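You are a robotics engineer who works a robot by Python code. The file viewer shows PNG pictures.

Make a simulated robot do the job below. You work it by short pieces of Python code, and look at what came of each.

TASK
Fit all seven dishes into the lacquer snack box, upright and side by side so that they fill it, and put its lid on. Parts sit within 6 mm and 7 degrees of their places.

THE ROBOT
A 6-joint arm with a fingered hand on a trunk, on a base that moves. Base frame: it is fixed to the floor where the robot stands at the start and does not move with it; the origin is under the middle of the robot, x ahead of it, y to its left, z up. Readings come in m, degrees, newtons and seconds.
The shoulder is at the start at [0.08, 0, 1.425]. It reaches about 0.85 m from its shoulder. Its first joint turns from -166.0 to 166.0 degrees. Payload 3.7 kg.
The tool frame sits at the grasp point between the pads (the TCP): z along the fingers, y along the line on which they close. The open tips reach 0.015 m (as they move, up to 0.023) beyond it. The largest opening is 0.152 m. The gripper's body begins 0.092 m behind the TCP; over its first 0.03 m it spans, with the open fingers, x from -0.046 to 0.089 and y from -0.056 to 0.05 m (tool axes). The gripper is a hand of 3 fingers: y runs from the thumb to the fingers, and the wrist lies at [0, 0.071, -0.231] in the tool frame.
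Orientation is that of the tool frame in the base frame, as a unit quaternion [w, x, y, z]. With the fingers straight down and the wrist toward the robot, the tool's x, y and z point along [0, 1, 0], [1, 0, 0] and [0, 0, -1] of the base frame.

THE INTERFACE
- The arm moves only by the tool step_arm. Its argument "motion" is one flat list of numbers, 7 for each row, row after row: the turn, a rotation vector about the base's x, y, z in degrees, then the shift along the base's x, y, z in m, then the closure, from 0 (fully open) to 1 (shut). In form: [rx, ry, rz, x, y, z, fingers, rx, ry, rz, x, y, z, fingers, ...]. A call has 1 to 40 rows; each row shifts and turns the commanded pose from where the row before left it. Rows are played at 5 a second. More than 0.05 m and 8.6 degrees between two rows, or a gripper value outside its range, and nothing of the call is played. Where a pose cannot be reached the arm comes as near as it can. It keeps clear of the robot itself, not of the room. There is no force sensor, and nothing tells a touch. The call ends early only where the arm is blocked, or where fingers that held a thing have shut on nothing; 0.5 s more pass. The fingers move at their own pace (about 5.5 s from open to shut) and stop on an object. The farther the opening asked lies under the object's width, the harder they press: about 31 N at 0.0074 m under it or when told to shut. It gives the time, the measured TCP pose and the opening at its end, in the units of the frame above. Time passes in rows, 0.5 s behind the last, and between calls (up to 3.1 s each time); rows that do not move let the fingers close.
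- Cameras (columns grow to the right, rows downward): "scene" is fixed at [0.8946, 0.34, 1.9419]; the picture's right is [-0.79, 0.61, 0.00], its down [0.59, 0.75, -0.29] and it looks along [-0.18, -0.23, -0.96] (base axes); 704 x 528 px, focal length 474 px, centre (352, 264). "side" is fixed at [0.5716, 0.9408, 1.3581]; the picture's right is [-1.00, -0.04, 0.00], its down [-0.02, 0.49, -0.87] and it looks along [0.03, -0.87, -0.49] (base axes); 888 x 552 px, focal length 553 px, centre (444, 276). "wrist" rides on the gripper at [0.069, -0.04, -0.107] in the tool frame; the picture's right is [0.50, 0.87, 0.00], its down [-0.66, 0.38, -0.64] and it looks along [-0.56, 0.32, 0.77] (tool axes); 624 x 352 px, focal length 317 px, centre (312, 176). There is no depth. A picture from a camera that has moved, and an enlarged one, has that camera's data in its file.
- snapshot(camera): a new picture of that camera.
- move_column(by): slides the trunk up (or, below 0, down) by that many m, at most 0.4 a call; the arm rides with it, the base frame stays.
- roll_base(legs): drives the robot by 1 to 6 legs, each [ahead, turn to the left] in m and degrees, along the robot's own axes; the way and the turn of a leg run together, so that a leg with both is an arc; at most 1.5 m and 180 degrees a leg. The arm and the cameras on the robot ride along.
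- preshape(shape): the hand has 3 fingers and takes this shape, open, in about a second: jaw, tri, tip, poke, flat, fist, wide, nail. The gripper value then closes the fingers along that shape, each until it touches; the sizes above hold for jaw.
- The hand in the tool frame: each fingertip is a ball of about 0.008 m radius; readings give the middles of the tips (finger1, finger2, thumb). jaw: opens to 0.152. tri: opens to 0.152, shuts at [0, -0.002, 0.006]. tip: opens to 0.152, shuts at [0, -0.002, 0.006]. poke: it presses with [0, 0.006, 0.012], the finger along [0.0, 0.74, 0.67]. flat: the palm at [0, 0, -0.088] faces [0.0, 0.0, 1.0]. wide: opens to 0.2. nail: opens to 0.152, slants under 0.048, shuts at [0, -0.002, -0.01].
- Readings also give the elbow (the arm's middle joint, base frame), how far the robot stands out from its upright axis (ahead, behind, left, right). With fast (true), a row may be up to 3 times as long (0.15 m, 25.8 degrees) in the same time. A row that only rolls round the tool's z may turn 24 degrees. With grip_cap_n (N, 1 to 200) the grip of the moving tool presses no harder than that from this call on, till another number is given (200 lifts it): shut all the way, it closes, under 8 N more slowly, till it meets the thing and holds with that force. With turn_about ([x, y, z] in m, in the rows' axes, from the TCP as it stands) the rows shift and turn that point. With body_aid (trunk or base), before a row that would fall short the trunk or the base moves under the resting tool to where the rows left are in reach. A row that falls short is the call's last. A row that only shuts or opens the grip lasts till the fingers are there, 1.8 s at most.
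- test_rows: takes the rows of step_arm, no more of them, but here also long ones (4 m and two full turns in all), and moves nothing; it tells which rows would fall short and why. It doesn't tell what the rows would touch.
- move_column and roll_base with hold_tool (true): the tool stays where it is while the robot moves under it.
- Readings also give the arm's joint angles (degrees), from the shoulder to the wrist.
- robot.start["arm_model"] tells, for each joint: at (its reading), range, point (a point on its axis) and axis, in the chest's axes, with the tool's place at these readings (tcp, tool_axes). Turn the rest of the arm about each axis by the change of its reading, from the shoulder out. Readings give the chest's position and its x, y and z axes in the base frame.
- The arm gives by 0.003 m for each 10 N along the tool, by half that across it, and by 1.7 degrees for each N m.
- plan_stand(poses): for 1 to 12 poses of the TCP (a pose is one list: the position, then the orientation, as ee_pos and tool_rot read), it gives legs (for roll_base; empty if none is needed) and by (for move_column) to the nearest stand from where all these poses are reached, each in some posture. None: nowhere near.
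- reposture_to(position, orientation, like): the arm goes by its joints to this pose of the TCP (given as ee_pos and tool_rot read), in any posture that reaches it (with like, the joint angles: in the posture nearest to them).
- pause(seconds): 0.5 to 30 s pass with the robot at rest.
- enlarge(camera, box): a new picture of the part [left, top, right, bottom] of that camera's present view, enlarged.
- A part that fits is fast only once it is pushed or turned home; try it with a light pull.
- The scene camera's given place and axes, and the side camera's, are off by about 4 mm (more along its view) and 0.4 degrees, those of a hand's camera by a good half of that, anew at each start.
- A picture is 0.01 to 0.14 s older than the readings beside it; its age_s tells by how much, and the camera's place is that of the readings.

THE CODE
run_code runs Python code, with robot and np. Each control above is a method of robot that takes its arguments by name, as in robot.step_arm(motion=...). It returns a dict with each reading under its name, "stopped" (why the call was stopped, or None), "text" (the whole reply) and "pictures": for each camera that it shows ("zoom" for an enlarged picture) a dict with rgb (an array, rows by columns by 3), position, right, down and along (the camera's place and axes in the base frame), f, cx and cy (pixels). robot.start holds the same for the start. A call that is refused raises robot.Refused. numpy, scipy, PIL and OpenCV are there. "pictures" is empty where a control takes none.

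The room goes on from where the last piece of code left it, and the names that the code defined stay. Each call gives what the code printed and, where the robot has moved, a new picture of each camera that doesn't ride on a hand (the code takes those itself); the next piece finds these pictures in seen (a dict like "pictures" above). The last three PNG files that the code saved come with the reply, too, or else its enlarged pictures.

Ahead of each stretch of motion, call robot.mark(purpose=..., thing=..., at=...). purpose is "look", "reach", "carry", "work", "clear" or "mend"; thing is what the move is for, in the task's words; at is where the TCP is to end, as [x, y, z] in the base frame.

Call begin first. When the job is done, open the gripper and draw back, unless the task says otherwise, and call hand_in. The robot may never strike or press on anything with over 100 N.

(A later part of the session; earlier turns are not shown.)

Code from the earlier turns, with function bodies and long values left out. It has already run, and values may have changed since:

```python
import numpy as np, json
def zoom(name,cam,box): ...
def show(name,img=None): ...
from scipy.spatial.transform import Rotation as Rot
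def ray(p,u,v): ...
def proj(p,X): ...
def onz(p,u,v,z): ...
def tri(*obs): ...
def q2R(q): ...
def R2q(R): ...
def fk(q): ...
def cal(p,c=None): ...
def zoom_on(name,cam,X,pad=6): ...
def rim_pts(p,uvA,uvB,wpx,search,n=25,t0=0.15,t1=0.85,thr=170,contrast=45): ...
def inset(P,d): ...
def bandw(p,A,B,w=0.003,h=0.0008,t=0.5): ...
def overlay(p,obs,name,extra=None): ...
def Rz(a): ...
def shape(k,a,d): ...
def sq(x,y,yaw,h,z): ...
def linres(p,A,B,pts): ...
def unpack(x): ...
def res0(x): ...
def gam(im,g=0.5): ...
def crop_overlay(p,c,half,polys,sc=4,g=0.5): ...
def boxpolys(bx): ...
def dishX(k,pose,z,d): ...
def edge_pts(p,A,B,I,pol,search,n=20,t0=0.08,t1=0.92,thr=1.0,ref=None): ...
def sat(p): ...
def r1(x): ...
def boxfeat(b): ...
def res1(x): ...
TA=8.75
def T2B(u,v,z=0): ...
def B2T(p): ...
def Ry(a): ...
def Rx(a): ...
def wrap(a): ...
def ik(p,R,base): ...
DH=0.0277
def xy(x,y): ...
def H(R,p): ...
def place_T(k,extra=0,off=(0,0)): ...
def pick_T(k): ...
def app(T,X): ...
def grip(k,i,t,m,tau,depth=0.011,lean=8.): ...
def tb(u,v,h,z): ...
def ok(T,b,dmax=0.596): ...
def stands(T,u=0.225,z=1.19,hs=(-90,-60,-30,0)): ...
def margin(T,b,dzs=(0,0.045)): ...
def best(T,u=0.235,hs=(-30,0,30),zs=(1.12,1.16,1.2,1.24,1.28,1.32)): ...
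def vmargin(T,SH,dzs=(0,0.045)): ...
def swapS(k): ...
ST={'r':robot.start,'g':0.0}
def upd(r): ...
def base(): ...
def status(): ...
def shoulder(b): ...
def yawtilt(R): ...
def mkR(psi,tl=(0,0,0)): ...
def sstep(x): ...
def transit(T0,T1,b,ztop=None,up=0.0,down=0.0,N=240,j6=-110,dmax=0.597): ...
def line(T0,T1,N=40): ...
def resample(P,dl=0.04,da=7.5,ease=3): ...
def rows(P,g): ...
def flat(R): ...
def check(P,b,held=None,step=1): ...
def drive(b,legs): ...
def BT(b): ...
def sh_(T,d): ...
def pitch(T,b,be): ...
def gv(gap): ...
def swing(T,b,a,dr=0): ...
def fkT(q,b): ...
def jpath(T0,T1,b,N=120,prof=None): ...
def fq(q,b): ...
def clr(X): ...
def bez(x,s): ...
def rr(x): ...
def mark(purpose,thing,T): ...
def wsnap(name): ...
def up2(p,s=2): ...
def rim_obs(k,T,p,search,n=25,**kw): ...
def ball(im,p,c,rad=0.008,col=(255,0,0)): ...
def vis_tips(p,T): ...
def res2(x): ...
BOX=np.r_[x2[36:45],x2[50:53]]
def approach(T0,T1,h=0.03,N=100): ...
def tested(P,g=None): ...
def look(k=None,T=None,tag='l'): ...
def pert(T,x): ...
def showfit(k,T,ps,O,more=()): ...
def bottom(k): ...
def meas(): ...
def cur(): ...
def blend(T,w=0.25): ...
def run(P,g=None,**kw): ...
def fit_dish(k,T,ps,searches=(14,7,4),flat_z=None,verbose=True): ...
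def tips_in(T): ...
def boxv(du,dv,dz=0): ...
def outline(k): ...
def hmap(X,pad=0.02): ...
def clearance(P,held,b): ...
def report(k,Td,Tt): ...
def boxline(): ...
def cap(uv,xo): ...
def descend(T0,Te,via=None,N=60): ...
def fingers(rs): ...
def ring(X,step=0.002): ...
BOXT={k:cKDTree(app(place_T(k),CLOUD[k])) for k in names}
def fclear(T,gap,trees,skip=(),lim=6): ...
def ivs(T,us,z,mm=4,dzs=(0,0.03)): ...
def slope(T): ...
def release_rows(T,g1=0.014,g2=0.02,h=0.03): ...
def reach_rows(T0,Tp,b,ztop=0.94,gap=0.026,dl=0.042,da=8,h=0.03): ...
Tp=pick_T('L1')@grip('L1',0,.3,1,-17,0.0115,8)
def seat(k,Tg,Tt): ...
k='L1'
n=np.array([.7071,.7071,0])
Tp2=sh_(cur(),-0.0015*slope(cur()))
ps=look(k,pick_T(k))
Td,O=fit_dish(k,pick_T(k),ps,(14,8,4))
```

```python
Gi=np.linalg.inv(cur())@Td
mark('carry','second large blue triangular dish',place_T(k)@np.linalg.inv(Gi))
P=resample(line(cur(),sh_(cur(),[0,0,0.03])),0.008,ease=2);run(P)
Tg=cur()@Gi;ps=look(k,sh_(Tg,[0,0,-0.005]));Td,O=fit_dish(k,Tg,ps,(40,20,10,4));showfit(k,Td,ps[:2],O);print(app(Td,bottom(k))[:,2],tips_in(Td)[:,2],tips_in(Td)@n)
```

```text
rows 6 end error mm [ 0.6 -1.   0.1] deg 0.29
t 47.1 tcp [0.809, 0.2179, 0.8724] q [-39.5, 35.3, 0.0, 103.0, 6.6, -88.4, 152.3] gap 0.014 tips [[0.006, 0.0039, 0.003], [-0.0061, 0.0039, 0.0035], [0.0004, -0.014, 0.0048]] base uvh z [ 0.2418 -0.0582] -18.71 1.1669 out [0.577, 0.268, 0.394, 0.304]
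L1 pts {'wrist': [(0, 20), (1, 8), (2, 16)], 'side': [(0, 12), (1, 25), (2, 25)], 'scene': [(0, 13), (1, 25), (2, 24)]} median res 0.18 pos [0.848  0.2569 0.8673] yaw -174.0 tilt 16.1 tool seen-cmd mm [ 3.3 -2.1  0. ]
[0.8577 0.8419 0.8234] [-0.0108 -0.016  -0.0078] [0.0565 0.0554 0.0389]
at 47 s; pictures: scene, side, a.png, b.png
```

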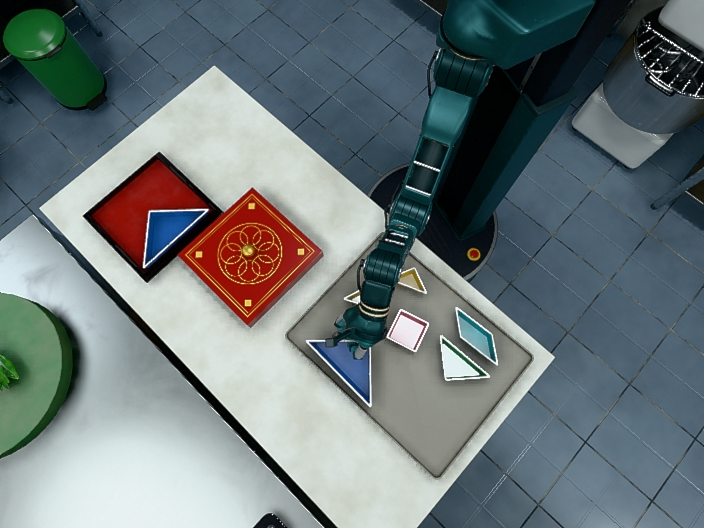

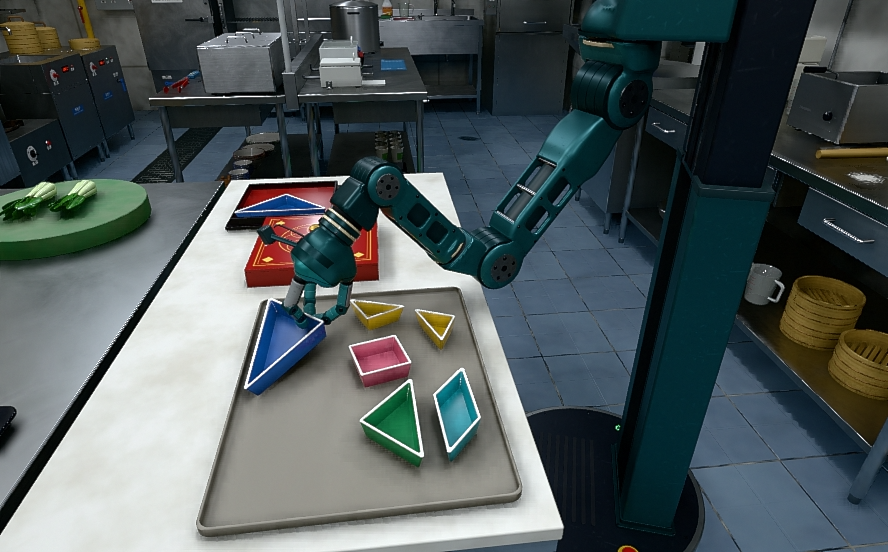

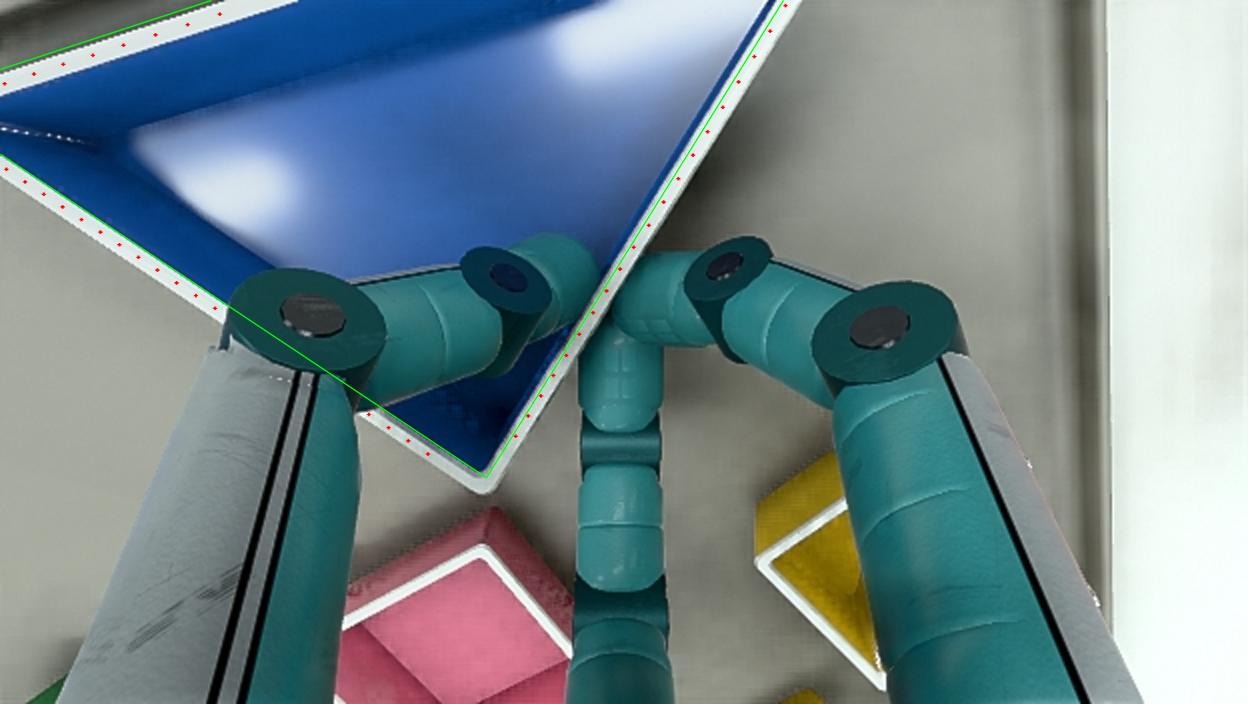

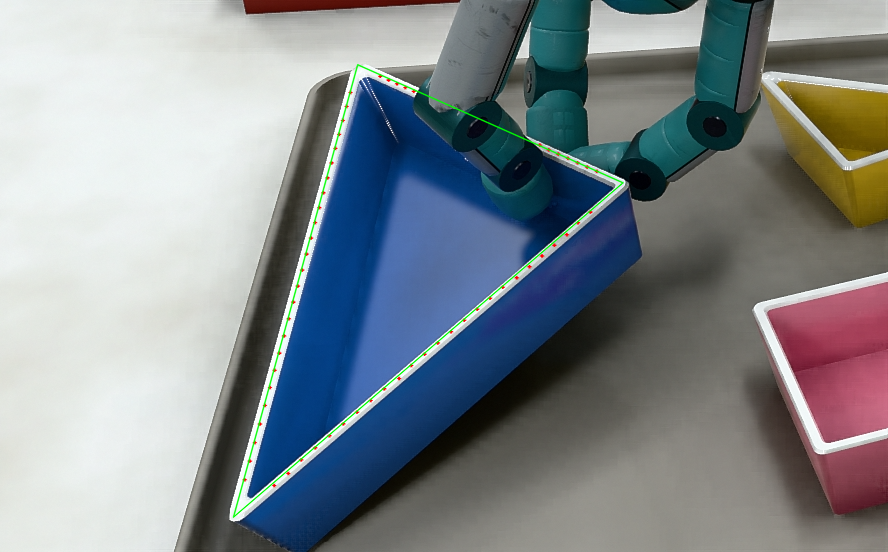

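```python
Gi=np.linalg.inv(cur())@Td
P=resample(line(cur(),sh_(cur(),[0,0,0.02])),0.007,ease=2);P=[P[0]]*3+P;run(P,grip_cap_n=18)
Tg=cur()@Gi;ps=look(k,sh_(Tg,[0,0,-0.005]));Td,O=fit_dish(k,Tg,ps,(40,20,10,4));showfit(k,Td,ps[:2],O);print(app(Td,bottom(k))[:,2],tips_in(Td)[:,2],tips_in(Td)@n)
```

```text
rows 8 end error mm [-0.3 -0.9 -0.9] deg 0.11
t 49.2 tcp [0.8082, 0.2177, 0.8914] q [-39.5, 37.4, 0.0, 104.2, 6.6, -91.7, 152.7] gap 0.0132 tips [[0.0057, 0.0034, 0.0037], [-0.0056, 0.0027, 0.003], [0.0004, -0.014, 0.0048]] base uvh z [ 0.2418 -0.0582] -18.71 1.1669 out [0.577, 0.268, 0.393, 0.304]
L1 pts {'wrist': [(0, 19), (1, 7), (2, 15)], 'side': [(0, 10), (1, 21), (2, 25)], 'scene': [(0, 13), (1, 25), (2, 24)]} median res 0.20 pos [0.8466 0.2572 0.8888] yaw -172.5 tilt 14.3 tool seen-cmd mm [ 2.3 -2.8 -1.3]
[0.8773 0.8626 0.8468] [-0.0129 -0.0163 -0.0097] [0.0563 0.0549 0.0392]
at 49 s; pictures: scene, side, a.png, b.png
```

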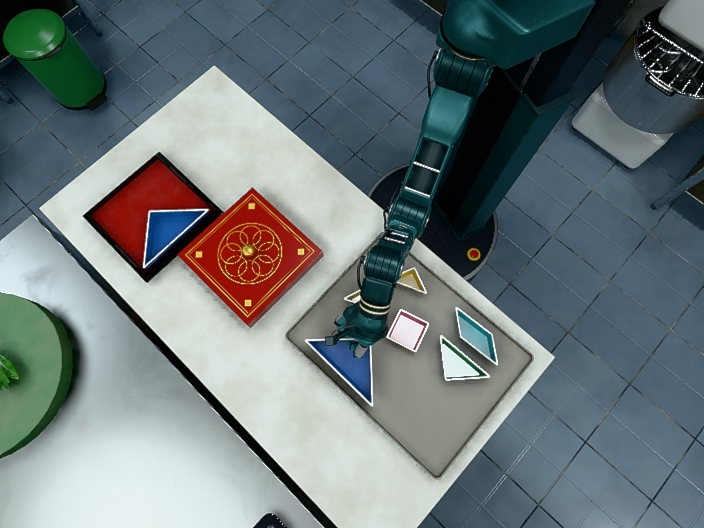

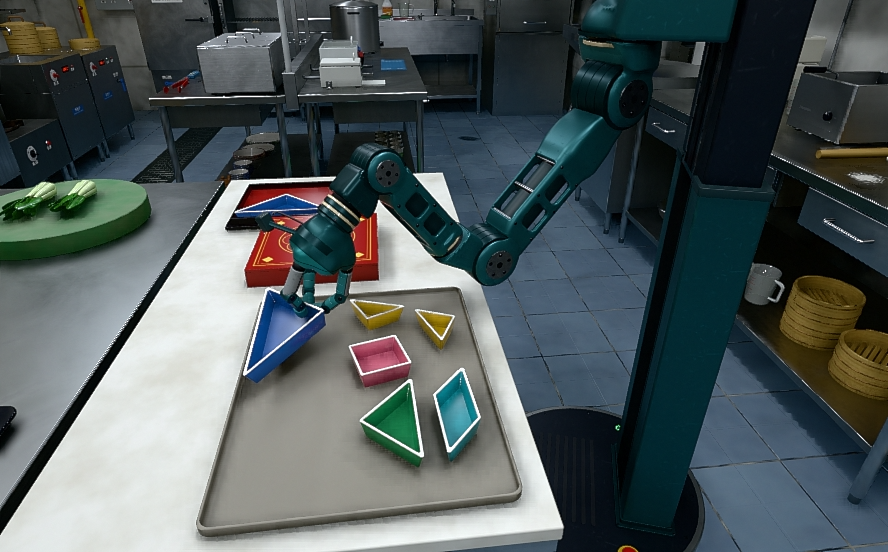

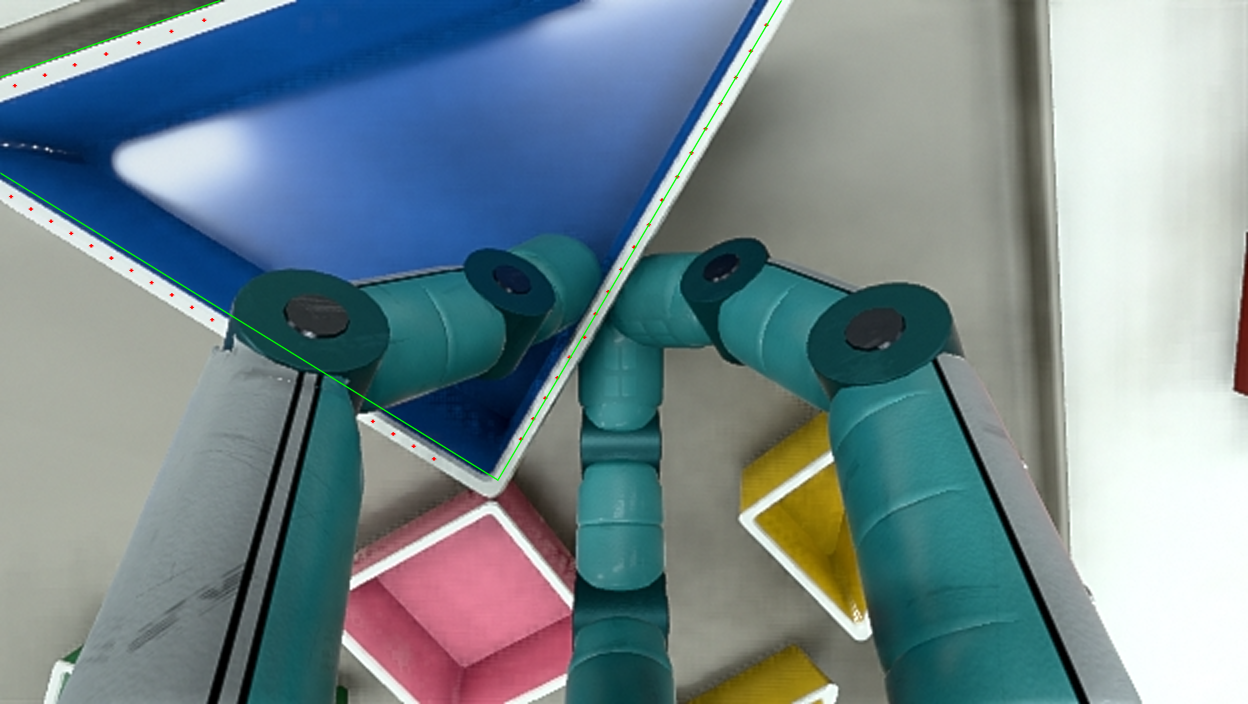

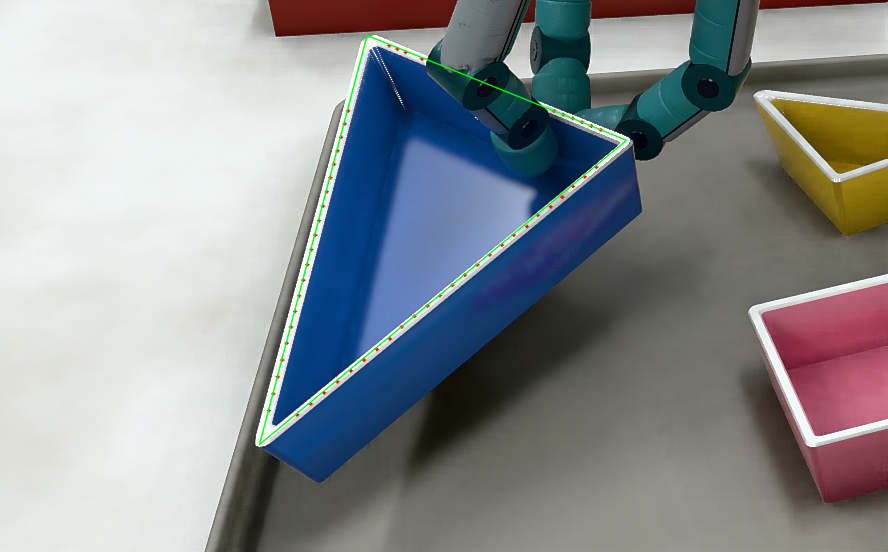

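```python
Gi=np.linalg.inv(cur())@Td;Gfit=np.linalg.inv(ST['Tfit'])@Td
CJ=np.array([[0.0135,0.0045],cap((511,279),0.009),cap((317,317),0.010)]);CF=np.array([[0.0065,0.003],cap((1240-720,267),0.009),cap((1216-875,328),0.010)]);print(CJ,CF)
def curled():
    out=[]
    for J,az in zip((CF,CF,CJ),(30,150,-90)):
        J=np.vstack([J,[0.041,-0.095]]);J3=np.c_[J[:,:1]*Rz(az)[:2,0],J[:,1]];rad=[0.0085,0.0098,0.0115,0.012]
        for i in range(3): out+=[np.c_[np.linspace(J3[i],J3[i+1],8),np.linspace(rad[i],rad[i+1],8)]]
    return np.vstack(out)
def fclear(T,gap,trees,skip=(),lim=6,floor=None):
    F=fingers([0.008+gap/2]*3) if gap else curled();X=app(T,F[:,:3])
    d={k:round(1000*float((t.query(X)[0]-F[:,3]).min()),1) for k,t in trees.items() if k not in skip}
    if floor: d['floor']=round(1000*float((X[:,2]-F[:,3]).min()-floor),1)
    return {k:v for k,v in d.items() if v<lim}
ZF=0.8329;ZB=ZF+DH
Te=place_T(k)@np.linalg.inv(Gfit);tr={x:BOXT[x] for x in('L2','box')}
print('tilt',np.degrees(np.arccos(-Te[2,2])),[fclear(Te,g,tr,lim=20,floor=ZF) for g in (0,.014,.02,.028)])
for us in (0.32,0.33):
  for v in (-0.24,-0.26,-0.28,-0.30):
    SH=np.array([T2B(us,v,1.167)]);SH2=np.array([T2B(us,v,1.24)]);mm=lambda T,S=SH,dz=(0,.03):int(vmargin(T,S,dz)[0][0])
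    print(us,v,'L1',mm(Te),mm(place_T('L1')@grip('L1',0,.3,1,-19,.0115,12)),'M',[[mm(place_T('M')@grip('M',1,.3,1,t,.0115,8),S_) for t in (-12,-16,-20)] for S_ in (SH,SH2)],'Mpick',mm(pick_T('M')@grip('M',1,.3,1,-16,.0115,4)),'P',[mm(place_T('P')@grip('P',0,.45,1,t,.0115,14)) for t in (-12,-15,-18)],'Ppick',mm(pick_T('P')@grip('P',0,.45,1,-12,.0115,4)),'S2',mm(place_T('S2')@grip('S2',0,.45,1,6,.011,10),SH2),mm(pick_T('S2')@grip('S2',0,.45,1,6,.011,8),SH2),'lid',[mm(H(mkR(TA+155,[0,-np.radians(t),0]),[BOX[0],BOX[1],0.897]),SH2) for t in (0,5)])
```

```text
[[ 0.0135  0.0045]
 [ 0.0264 -0.0156]
 [ 0.0487 -0.0425]] [[ 0.0065  0.003 ]
 [ 0.0254 -0.011 ]
 [ 0.0457 -0.0428]]
tilt 31.150901524515568 [{'L2': 19.0, 'floor': 2.7}, {'L2': 19.3, 'floor': -4.2}, {'L2': 19.5, 'floor': -5.7}, {'L2': 19.9, 'floor': -7.7}]
0.32 -0.24 L1 -7 -12 M [[-13, -4, 4], [-24, -15, -7]] Mpick 31 P [-6, 0, 7] Ppick 19 S2 17 9 lid [-7, -21]
0.32 -0.26 L1 0 -5 M [[-9, 0, 6], [-21, -12, -4]] Mpick 34 P [-2, 4, 11] Ppick 22 S2 19 7 lid [-2, -16]
0.32 -0.28 L1 6 1 M [[-6, 2, 3], [-17, -9, 0]] Mpick 22 P [0, 8, 15] Ppick 25 S2 20 6 lid [0, -11]
0.32 -0.3 L1 13 7 M [[-3, 1, 1], [-14, -6, 1]] Mpick 10 P [3, 11, 18] Ppick 28 S2 22 5 lid [1, -7]
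0.33 -0.24 L1 -2 -6 M [[-7, 2, 6], [-18, -9, -1]] Mpick 29 P [0, 6, 13] Ppick 18 S2 16 8 lid [-4, -14]
0.33 -0.26 L1 5 0 M [[-3, 4, 4], [-14, -5, 2]] Mpick 32 P [3, 11, 18] Ppick 21 S2 18 6 lid [-3, -9]
0.33 -0.28 L1 12 7 M [[0, 1, 1], [-11, -2, 5]] Mpick 25 P [7, 14, 22] Ppick 23 S2 19 5 lid [-1, -5]
0.33 -0.3 L1 19 13 M [[0, 0, 0], [-8, 0, 6]] Mpick 13 P [10, 18, 25] Ppick 27 S2 21 4 lid [0, 0]
at 49 s; pictures: none, as the robot has not moved
```

```python
b=base();h0=b[2]-TA;legs=[[-0.045,float(-90-h0)],[0.184,0],[0.063,70]];b2=drive(b,legs);print(B2T(b2[:2]),b2[2]-TA,B2T(shoulder(b2)))
Te=place_T(k)@np.linalg.inv(Gi);Tm=Te.copy();Tm[:3,3]=T2B(0.90,-0.20,0.955);Tm[:3,:3]=line(cur(),Te,11)[8][:3,:3]
bb=b
for a,t in legs:
    for s in (.33,.67,1):
        b_=drive(bb,[[a*s,t*s]]);print(np.round(B2T(b_[:2])[:2],3),round(b_[2]-TA),end=' ');check([Tm],b_)
    bb=b_
P=resample(transit(cur(),Tm,b,up=0.035),0.038,5,ease=3);check(P,b,app(Gi,bottom(k)),step=3);clearance(P,app(Gi,outline(k)),b)
```

```text
[ 0.2511 -0.2564  0.    ] -20.000000000000014 [ 0.3263 -0.2837  1.1669]
[ 0.229 -0.051] -42 0 uvz [ 0.9   -0.2    0.955] tilt 29 q [-26.  48.  91.  39. -87. 128.] D 0.478 elz 0.96 
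[ 0.22  -0.038] -66 0 uvz [ 0.9   -0.2    0.955] tilt 29 q [-52.  52.  80.  37. -81. 125.] D 0.510 elz 0.99 
[ 0.217 -0.024] -90 0 uvz [ 0.9   -0.2    0.955] tilt 29 q [-76.  58.  66.  38. -74. 120.] D 0.546 elz 1.02 
[ 0.217 -0.085] -90 0 uvz [ 0.9   -0.2    0.955] tilt 29 q [-82.  56.  71.  33. -74. 126.] D 0.534 elz 1.01 
[ 0.217 -0.147] -90 0 uvz [ 0.9   -0.2    0.955] tilt 29 q [-89.  55.  73.  27. -72. 131.] D 0.529 elz 1.00 
[ 0.217 -0.208] -90 0 uvz [ 0.9   -0.2    0.955] tilt 29 q [-95.  56.  72.  22. -69. 136.] D 0.531 elz 1.00 
[ 0.221 -0.228] -67 0 uvz [ 0.9   -0.2    0.955] tilt 29 q [-74.  50.  84.  19. -75. 140.] D 0.497 elz 0.98 
[ 0.234 -0.246] -43 0 uvz [ 0.9   -0.2    0.955] tilt 29 q [-51.  45.  96.  18. -82. 143.] D 0.458 elz 0.95 
[ 0.251 -0.256] -20 0 uvz [ 0.9   -0.2    0.955] tilt 29 q [-26.  41. 106.  20. -88. 144.] D 0.422 elz 0.93 
0 uvz [0.832 0.093 0.892] tilt 19 q [-40.  37. 104.   7. -92. 153.] D 0.429 elz 0.92 low 0.847
3 uvz [0.842 0.074 0.934] tilt 19 q [-37.  42. 106.   9. -97. 152.] D 0.425 elz 0.94 low 0.890
6 uvz [ 0.882 -0.032  0.947] tilt 23 q [-21.  43. 104.  21. -95. 143.] D 0.430 elz 0.94 low 0.911
9 uvz [ 0.899 -0.143  0.953] tilt 27 q [ -6.  44. 100.  35. -92. 133.] D 0.445 elz 0.95 low 0.925
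12 uvz [ 0.9   -0.2    0.955] tilt 29 q [  1.  45.  97.  41. -91. 128.] D 0.456 elz 0.95 low 0.931
clear mm [-5, 4, 23, 38, 46, 53, 59, 63, 66, 68, 71, 72, 72] elbow -0.000 max joint step [5. 2. 0. 2. 4. 3. 3.] J6 min -97 J7 max 153
at 49 s; pictures: none, as the robot has not moved
```

```python
Tm[:3,3]=T2B(0.915,-0.25,0.955);check([Tm],drive(b,legs[:1]));check([Tm],b2)
P=resample(transit(cur(),Tm,b,up=0.035),0.038,5,ease=3);tested(P)
mark('carry','second large blue triangular dish',Te);run(P)
Tg=cur()@Gi;ps=look(k,Tg);Td,O=fit_dish(k,Tg,ps,(30,10,4));dep=tips_in(Td)[:,2];print(dep)
if dep.mean()<-0.008:
    r=upd(robot.roll_base(legs=legs,hold_tool=True));print(r['text']);print((meas()-cur())[:3,3]);blend(cur(),1);status();print(B2T(shoulder(base())))
    Tg=cur()@Gi;ps=look(k,Tg);Td,O=fit_dish(k,Tg,ps,(30,10,4));print(tips_in(Td)[:,2])
showfit(k,Td,ps[:2],O)
```

```text
0 uvz [ 0.915 -0.25   0.955] tilt 29 q [-71.  65.  51.  43. -71. 111.] D 0.575 elz 1.05 
0 uvz [ 0.915 -0.25   0.955] tilt 29 q [-19.  43. 103.  25. -87. 140.] D 0.435 elz 0.94 
rows 14 end error mm [ 1.3  0.8 -0.1] deg 0.22
t 52.4 tcp [0.9437, -0.1071, 0.9549] q [6.1, 49.3, 0.0, 86.7, 44.8, -88.7, 121.9] gap 0.0131 tips [[0.0045, 0.0026, 0.003], [-0.0056, 0.0027, 0.003], [0.0004, -0.014, 0.0048]] base uvh z [ 0.2417 -0.0588] -18.71 1.1683 out [0.741, 0.268, 0.304, 0.304]
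L1 pts {'wrist': [(0, 16), (2, 4)], 'side': [(0, 7), (2, 25)], 'scene': [(0, 20), (1, 25), (2, 25)]} median res 0.22 pos [ 0.9792 -0.0683  0.9616] yaw -171.0 tilt 2.1 tool seen-cmd mm [ 4.5  0.7 -0.9]
[-0.011  -0.0148 -0.0085]
clock: 76.7
ee_pos: [0.9434, -0.1165, 0.9547]
tool_rot: [-0.092, 0.917, -0.314, 0.229]
finger_gap: 0.0129
shape: jaw
fingertips: [[0.0056, 0.0034, 0.0014], [-0.0056, 0.0027, 0.003], [0.0004, -0.014, 0.0048]]
joint angles: [-19.2, 42.4, 0.0, 103.0, 25.6, -87.2, 139.5]
elbow: [0.6179, -0.1979, 0.9396]
trunk travel left (down, up): [-0.528, 0.312]
robot x, y, heading: [0.2909, -0.2135, -12.3]
stands out: [0.663, 0.268, 0.304, 0.304]
chest position: [0.2867, -0.2146, 1.1682]
chest axes: [[0.9776, -0.2105, -0.0004], [0.2105, 0.9776, -0.0001], [0.0004, 0.0, 1.0]]
[ 0.0007 -0.0088 -0.0003]
t 76.7 tcp [0.9434, -0.1165, 0.9547] q [-19.2, 42.4, 0.0, 103.0, 25.6, -87.2, 139.5] gap 0.0129 tips [[0.0056, 0.0034, 0.0014], [-0.0056, 0.0027, 0.003], [0.0004, -0.014, 0.0048]] base uvh z [ 0.2507 -0.2557] -20.9 1.1682 out [0.663, 0.268, 0.304, 0.304]
[ 0.3255 -0.2843  1.1682]
L1 pts {'wrist': [(0, 17), (2, 4)], 'side': [(0, 6), (2, 25)], 'scene': [(0, 20), (1, 25), (2, 25)]} median res 0.18 pos [ 0.9807 -0.0785  0.9619] yaw -171.3 tilt 2.1 tool seen-cmd mm [ 1.6 -1.2 -0.8]
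[-0.0097 -0.0152 -0.0088]
at 77 s; pictures: scene, side, a.png, b.png
```

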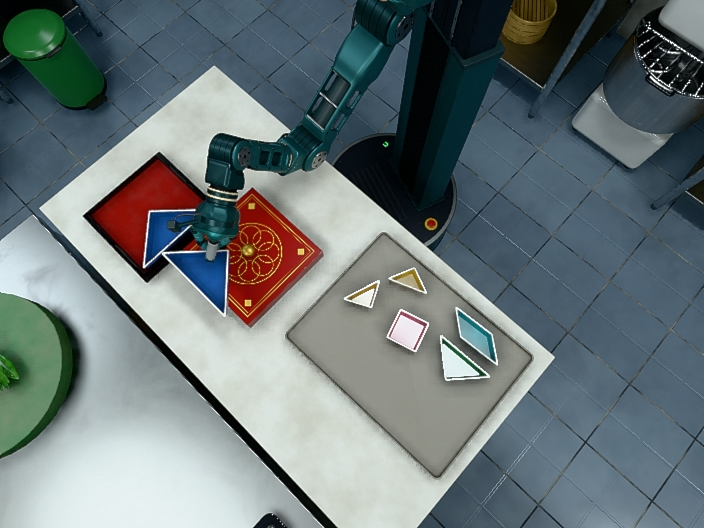

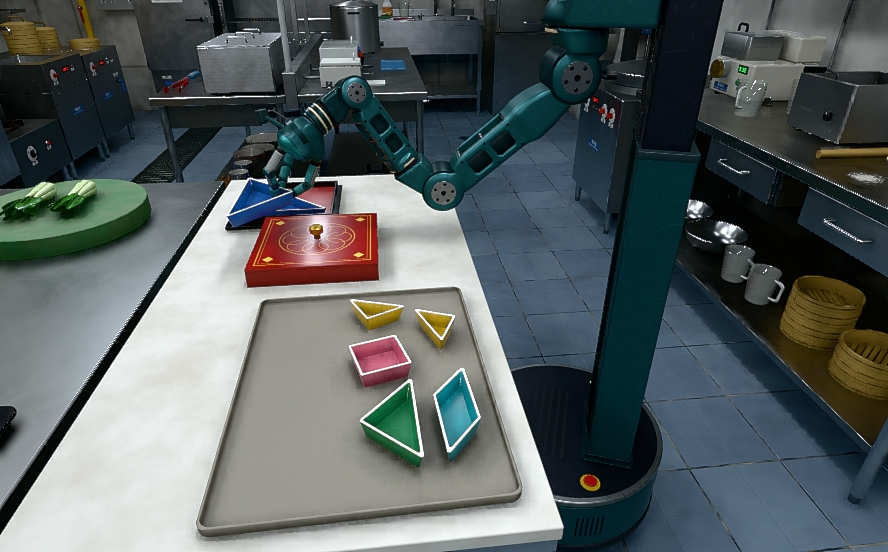

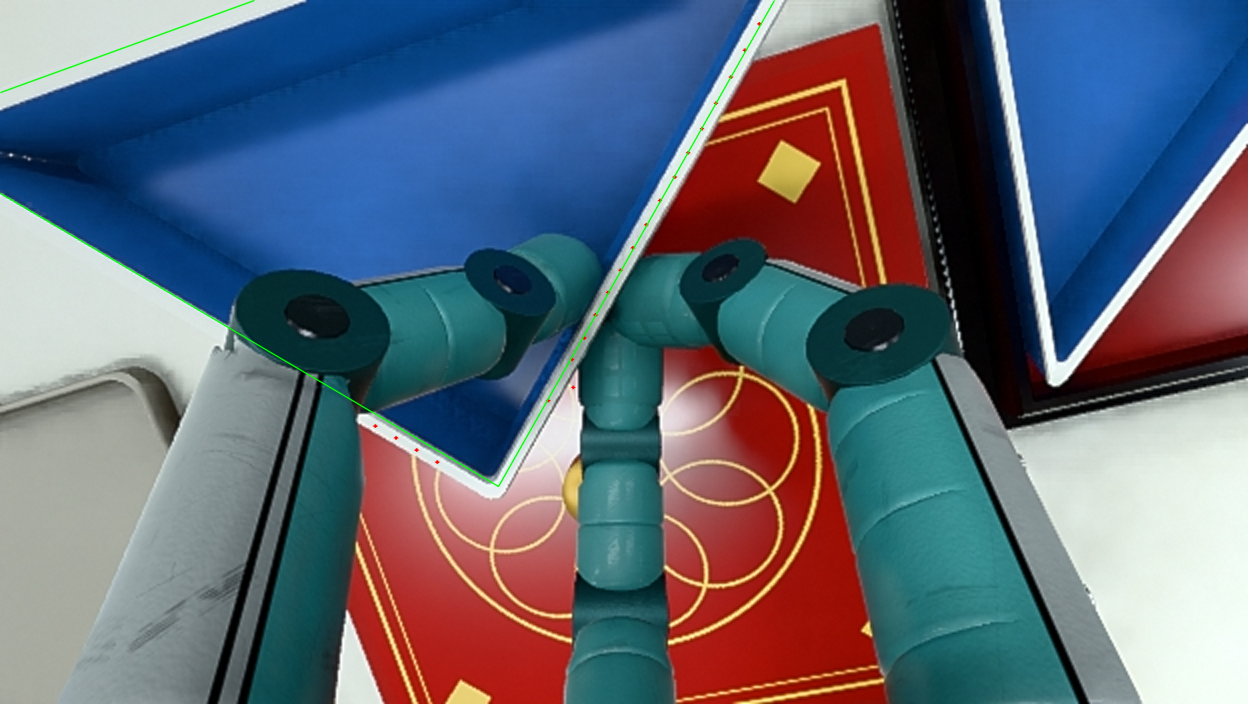

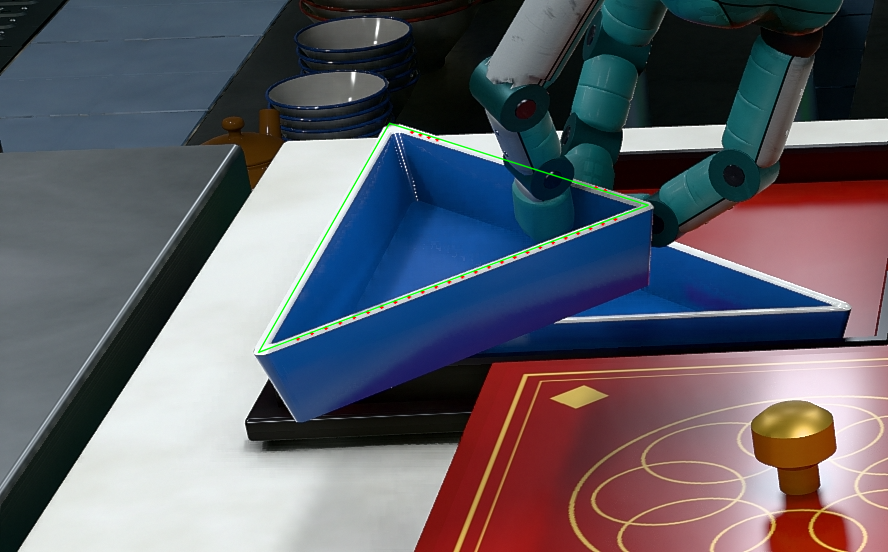

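```python
Gi=np.linalg.inv(cur())@Td;b=base()
Th=sh_(place_T(k),boxv(0.001,-0.0015,0.037))@np.linalg.inv(Gi)
P=resample(transit(cur(),Th,b,down=0.025),0.036,5,ease=3);check(P,b,app(Gi,bottom(k)),step=4);clearance(P,app(Gi,outline(k)),b);tested(P)
mark('carry','second large blue triangular dish',place_T(k)@np.linalg.inv(Gi));run(P)
Tg=cur()@Gi;ps=look(k,Tg);Td,O=fit_dish(k,Tg,ps,(20,10,4));showfit(k,Td,ps,O,boxline());report(k,Td,place_T(k));print(tips_in(Td)[:,2])
```

```text
0 uvz [ 0.915 -0.259  0.955] tilt 29 q [-19.  42. 103.  26. -87. 140.] D 0.435 elz 0.94 low 0.933
4 uvz [ 0.947 -0.338  0.947] tilt 29 q [-10.  46.  91.  34. -83. 130.] D 0.475 elz 0.96 low 0.926
8 uvz [ 0.975 -0.471  0.93 ] tilt 30 q [  4.  54.  68.  46. -77. 112.] D 0.542 elz 1.00 low 0.911
12 uvz [ 0.978 -0.53   0.889] tilt 31 q [  9.  58.  50.  53. -71.  97.] D 0.577 elz 1.02 low 0.870
clear mm [73, 73, 72, 70, 68, 65, 61, 66, 61, 55, 46, 29, 20] elbow 0.055 max joint step [4. 3. 0. 8. 3. 2. 6.] J6 min -87 J7 max 140
rows 12 end error mm [0.2 0.1 0.1] deg 0.08
t 80.1 tcp [1.0474, -0.3752, 0.8889] q [9.2, 57.8, 0.0, 50.4, 52.8, -71.4, 97.2] gap 0.0129 tips [[0.0056, 0.0034, 0.0014], [-0.0056, 0.0027, 0.003], [0.0004, -0.014, 0.0048]] base uvh z [ 0.2506 -0.2559] -20.93 1.1682 out [0.813, 0.268, 0.304, 0.304]
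L1 pts {'wrist': [(0, 19), (2, 10)], 'side': [(0, 12), (1, 14), (2, 25)], 'scene': [(0, 11), (1, 23), (2, 25)]} median res 0.20 pos [ 1.0837 -0.3379  0.8974] yaw -171.3 tilt 0.3 tool seen-cmd mm [ 2.  -2.8 -1. ]
offset from place mm (u,v,z) [ 0.4 -2.  36.8] rot deg [0.  0.3 0.1] bottom z [0.87   0.8695 0.8696]
[-0.01   -0.0154 -0.009 ]
at 80 s; pictures: scene, side, a.png, b.png, c.png
```

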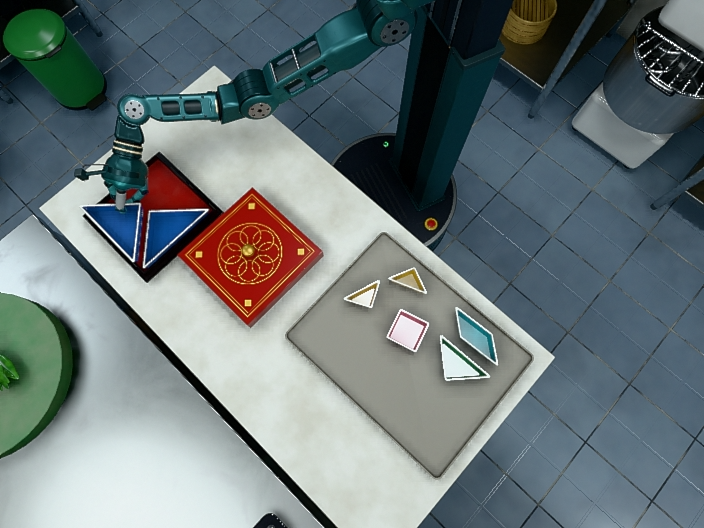

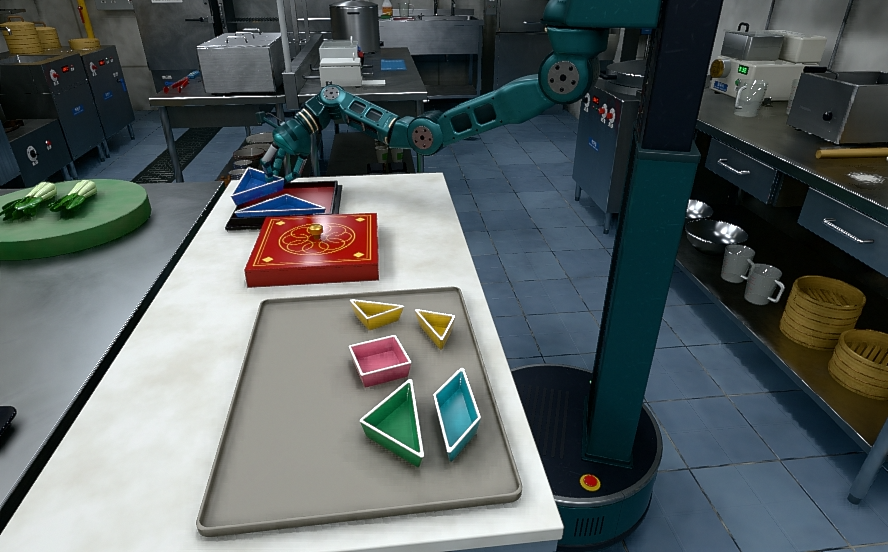

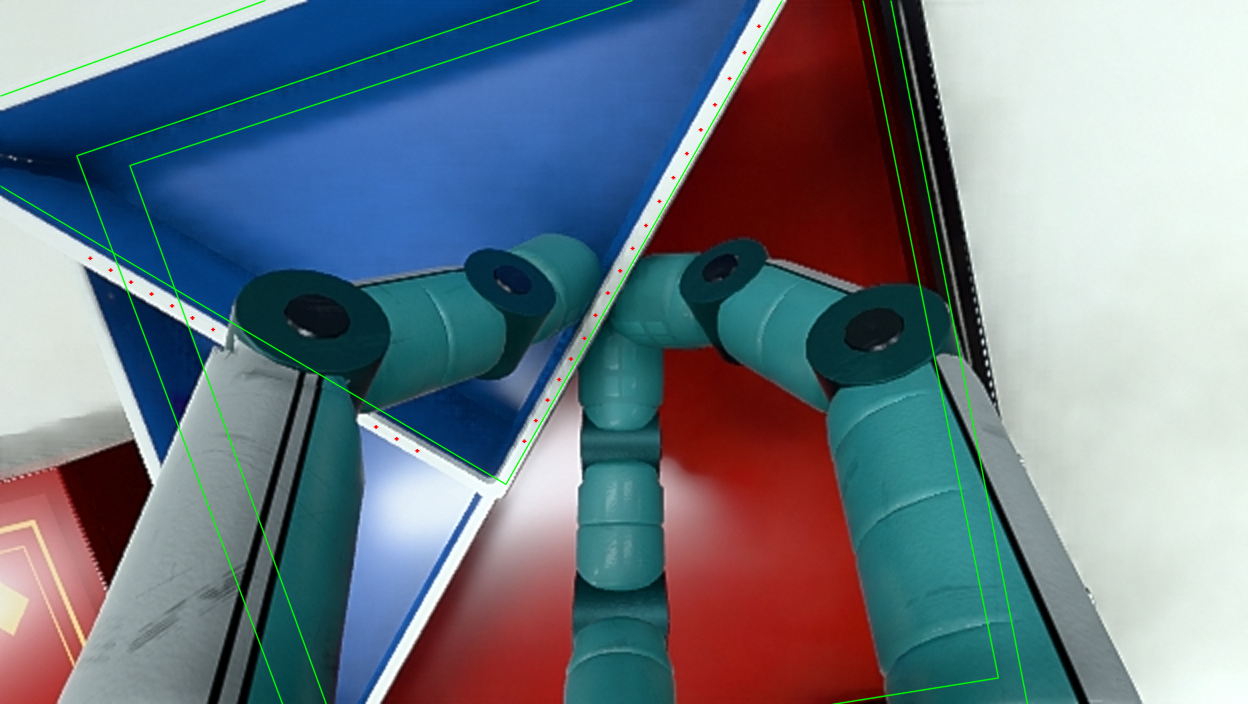

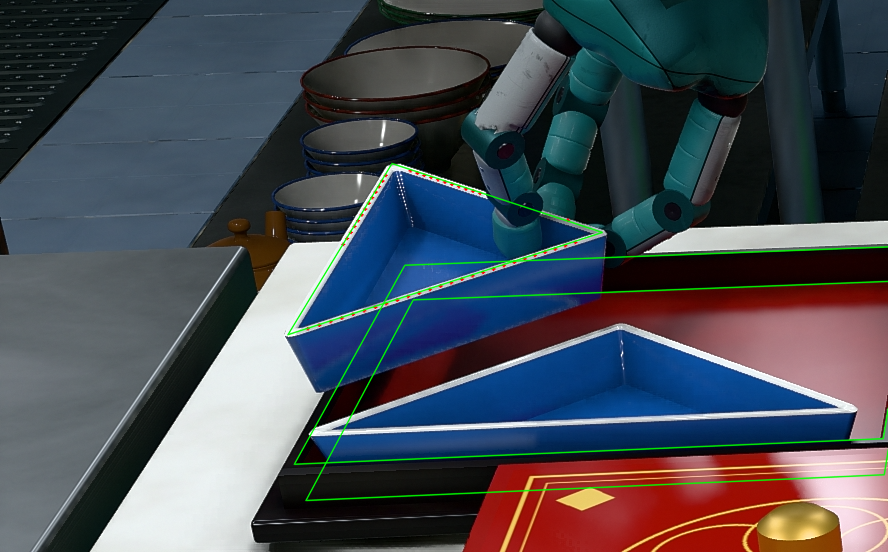

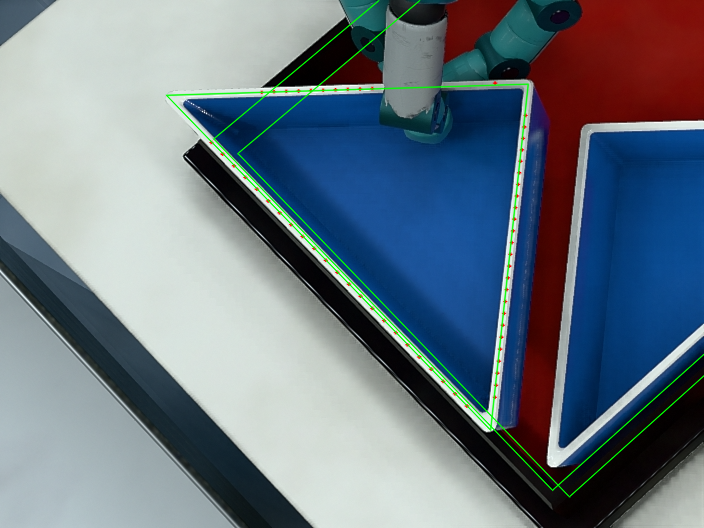

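```python
Gi=np.linalg.inv(cur())@Td;Tt=sh_(place_T(k),boxv(0.002,0.0003,0.0003));Te=Tt@np.linalg.inv(Gi)
PV=np.array([0,-0.005,0.0037])
def about_pinch(T,R): return H(R,app(T,PV)-R@PV)
Rn=(Tt@grip('L1',0,.3,1,-18,.0115,13))[:3,:3];Te2=about_pinch(Te,Rn)
print(np.degrees(Rot.from_matrix(Rn@Te[:3,:3].T).magnitude()));check([Te,Te2],b)
Gf=np.linalg.inv(cur())@ST['Tfit'];print([fclear(Te2@Gf,g,tr,lim=20,floor=ZF) for g in (0,.014,.02,.028)])
P=resample(descend(cur(),Te,boxv(-0.001,-0.002)),0.008,2,ease=2)
P+=[about_pinch(Te,T[:3,:3]) for T in line(Te,Te2,5)[1:]]
tested(P);run(P)
ps=look(k,Tt);Td,O=fit_dish(k,Tt,ps,(16,8,4));showfit(k,Td,ps,O,boxline());report(k,Td,place_T(k));print(tips_in(Td)[:,2])
```

```text
9.081279936171645
0 uvz [ 0.98  -0.528  0.852] tilt 31 q [  9.  56.  46.  55. -67.  92.] D 0.584 elz 1.01 
1 uvz [ 0.98  -0.528  0.853] tilt 22 q [  7.  66.  30.  48. -66.  94.] D 0.601 elz 1.06 
[{'L2': 14.2, 'floor': 5.2}, {'L2': 14.2, 'floor': -0.8}, {'L2': 14.2, 'floor': -1.9}, {'L2': 14.2, 'floor': -3.4}]
rows 11 end error mm [ 1.1 -1.   1. ] deg 0.14
t 82.7 tcp [1.0498, -0.3735, 0.854] q [7.1, 65.3, 0.0, 30.9, 48.3, -66.7, 94.5] gap 0.0125 tips [[0.0056, 0.0034, 0.0014], [-0.0056, 0.0027, 0.003], [0.001, -0.0135, 0.0047]] base uvh z [ 0.2504 -0.2557] -20.93 1.1682 out [0.835, 0.268, 0.304, 0.304]
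L1 pts {'wrist': [(0, 19), (1, 6), (2, 14)], 'side': [(0, 7), (2, 25)], 'scene': [(0, 18), (1, 25), (2, 25)]} median res 0.15 pos [ 1.0843 -0.3359  0.8614] yaw -171.3 tilt 0.2 tool seen-cmd mm [ 2.8 -2.7  0.8]
offset from place mm (u,v,z) [ 1.3 -0.1  0.8] rot deg [-0.1  0.2  0. ] bottom z [0.8339 0.8338 0.8335]
[-0.0078 -0.0126 -0.0084]
at 83 s; pictures: scene, side, a.png, b.png, c.png
```

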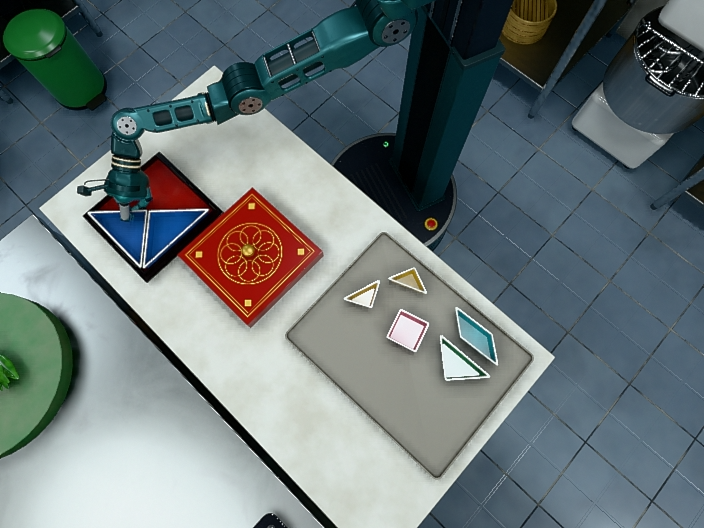

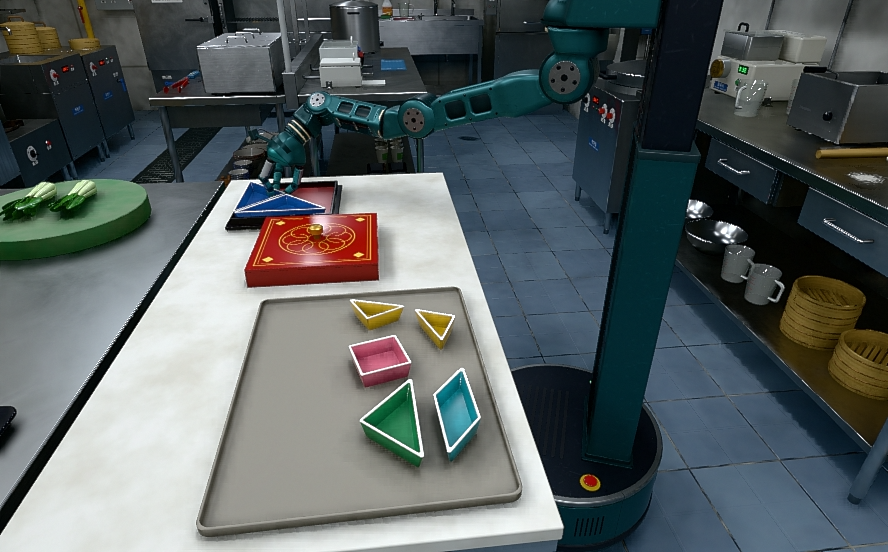

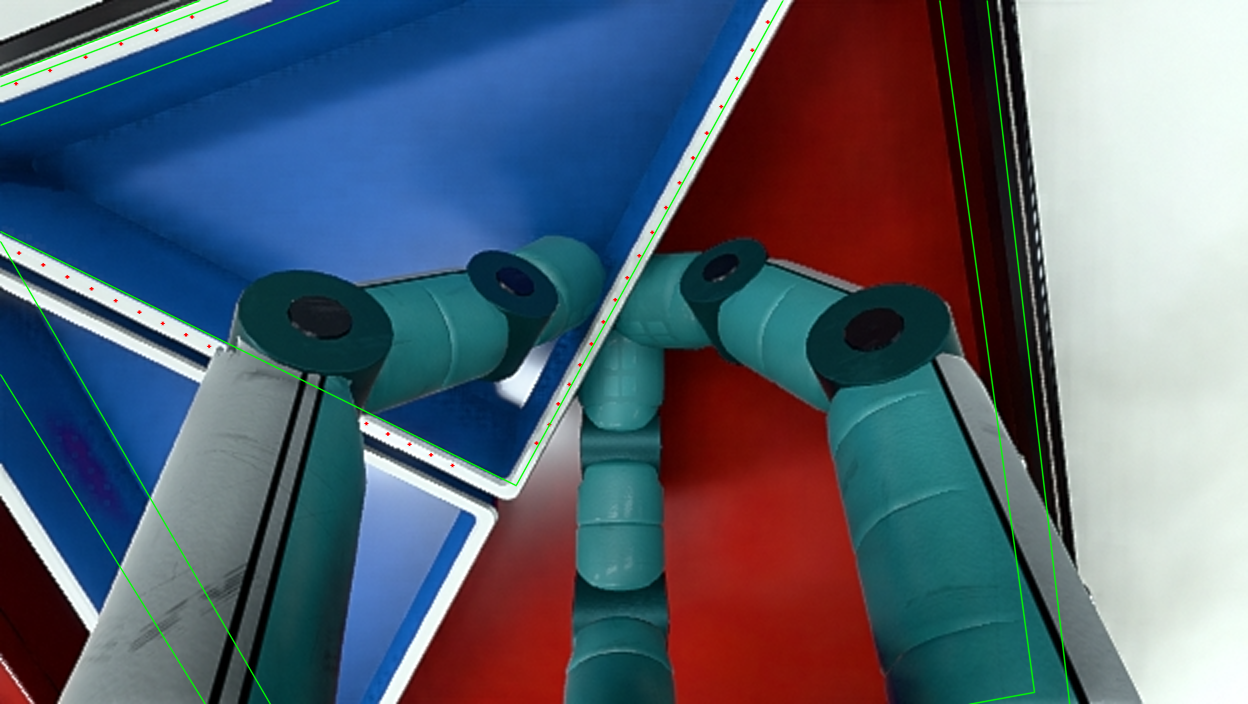

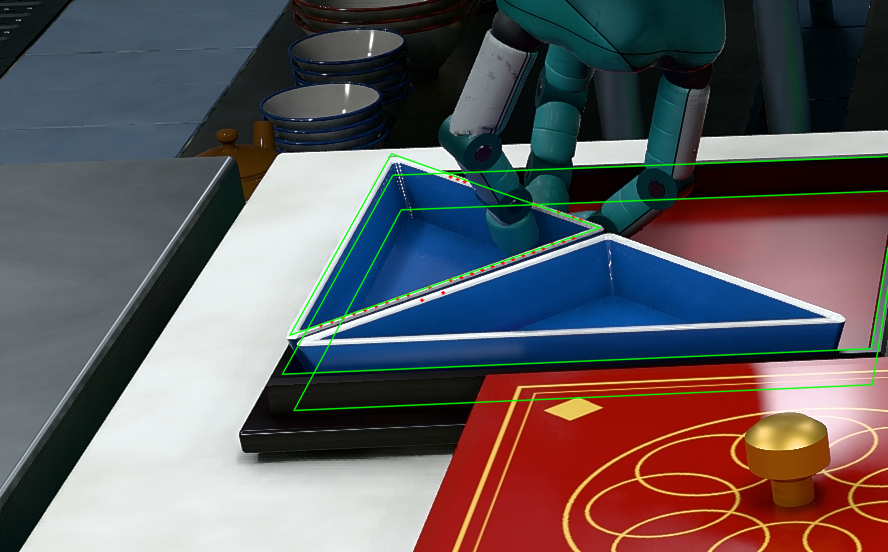

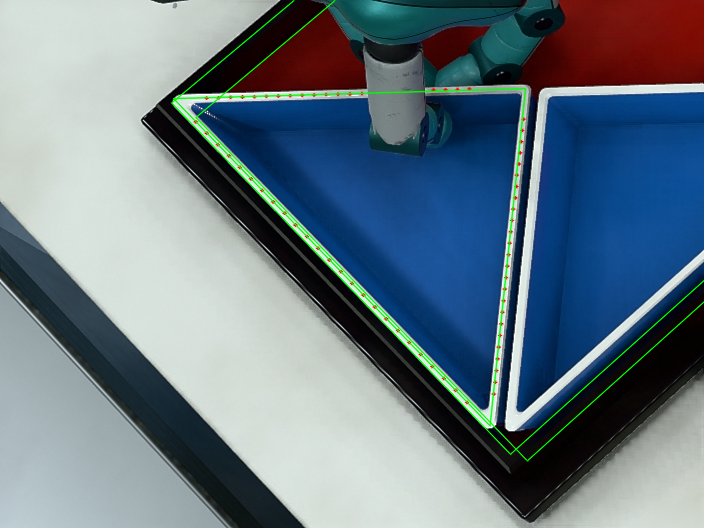

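```python
T=cur();d=slope(T);mark('clear','second large blue triangular dish',sh_(T,d*0.03))
run([T,sh_(T,d*0.0008),sh_(T,d*0.0016)],[gv(0.032),gv(0.02)])
```

```text
rows 2 end error mm [ 0.6 -0.3  0.4] deg 0.14
t 84.8 tcp [1.0494, -0.3732, 0.8552] q [7.2, 65.4, 0.0, 31.0, 48.4, -66.8, 94.6] gap 0.0204 tips [[0.0118, 0.0076, 0.0042], [-0.0117, 0.0073, 0.0042], [0.0001, -0.017, 0.0053]] base uvh z [ 0.2519 -0.2559] -20.93 1.1674 out [0.835, 0.268, 0.304, 0.304]
at 85 s; pictures: scene, side
```

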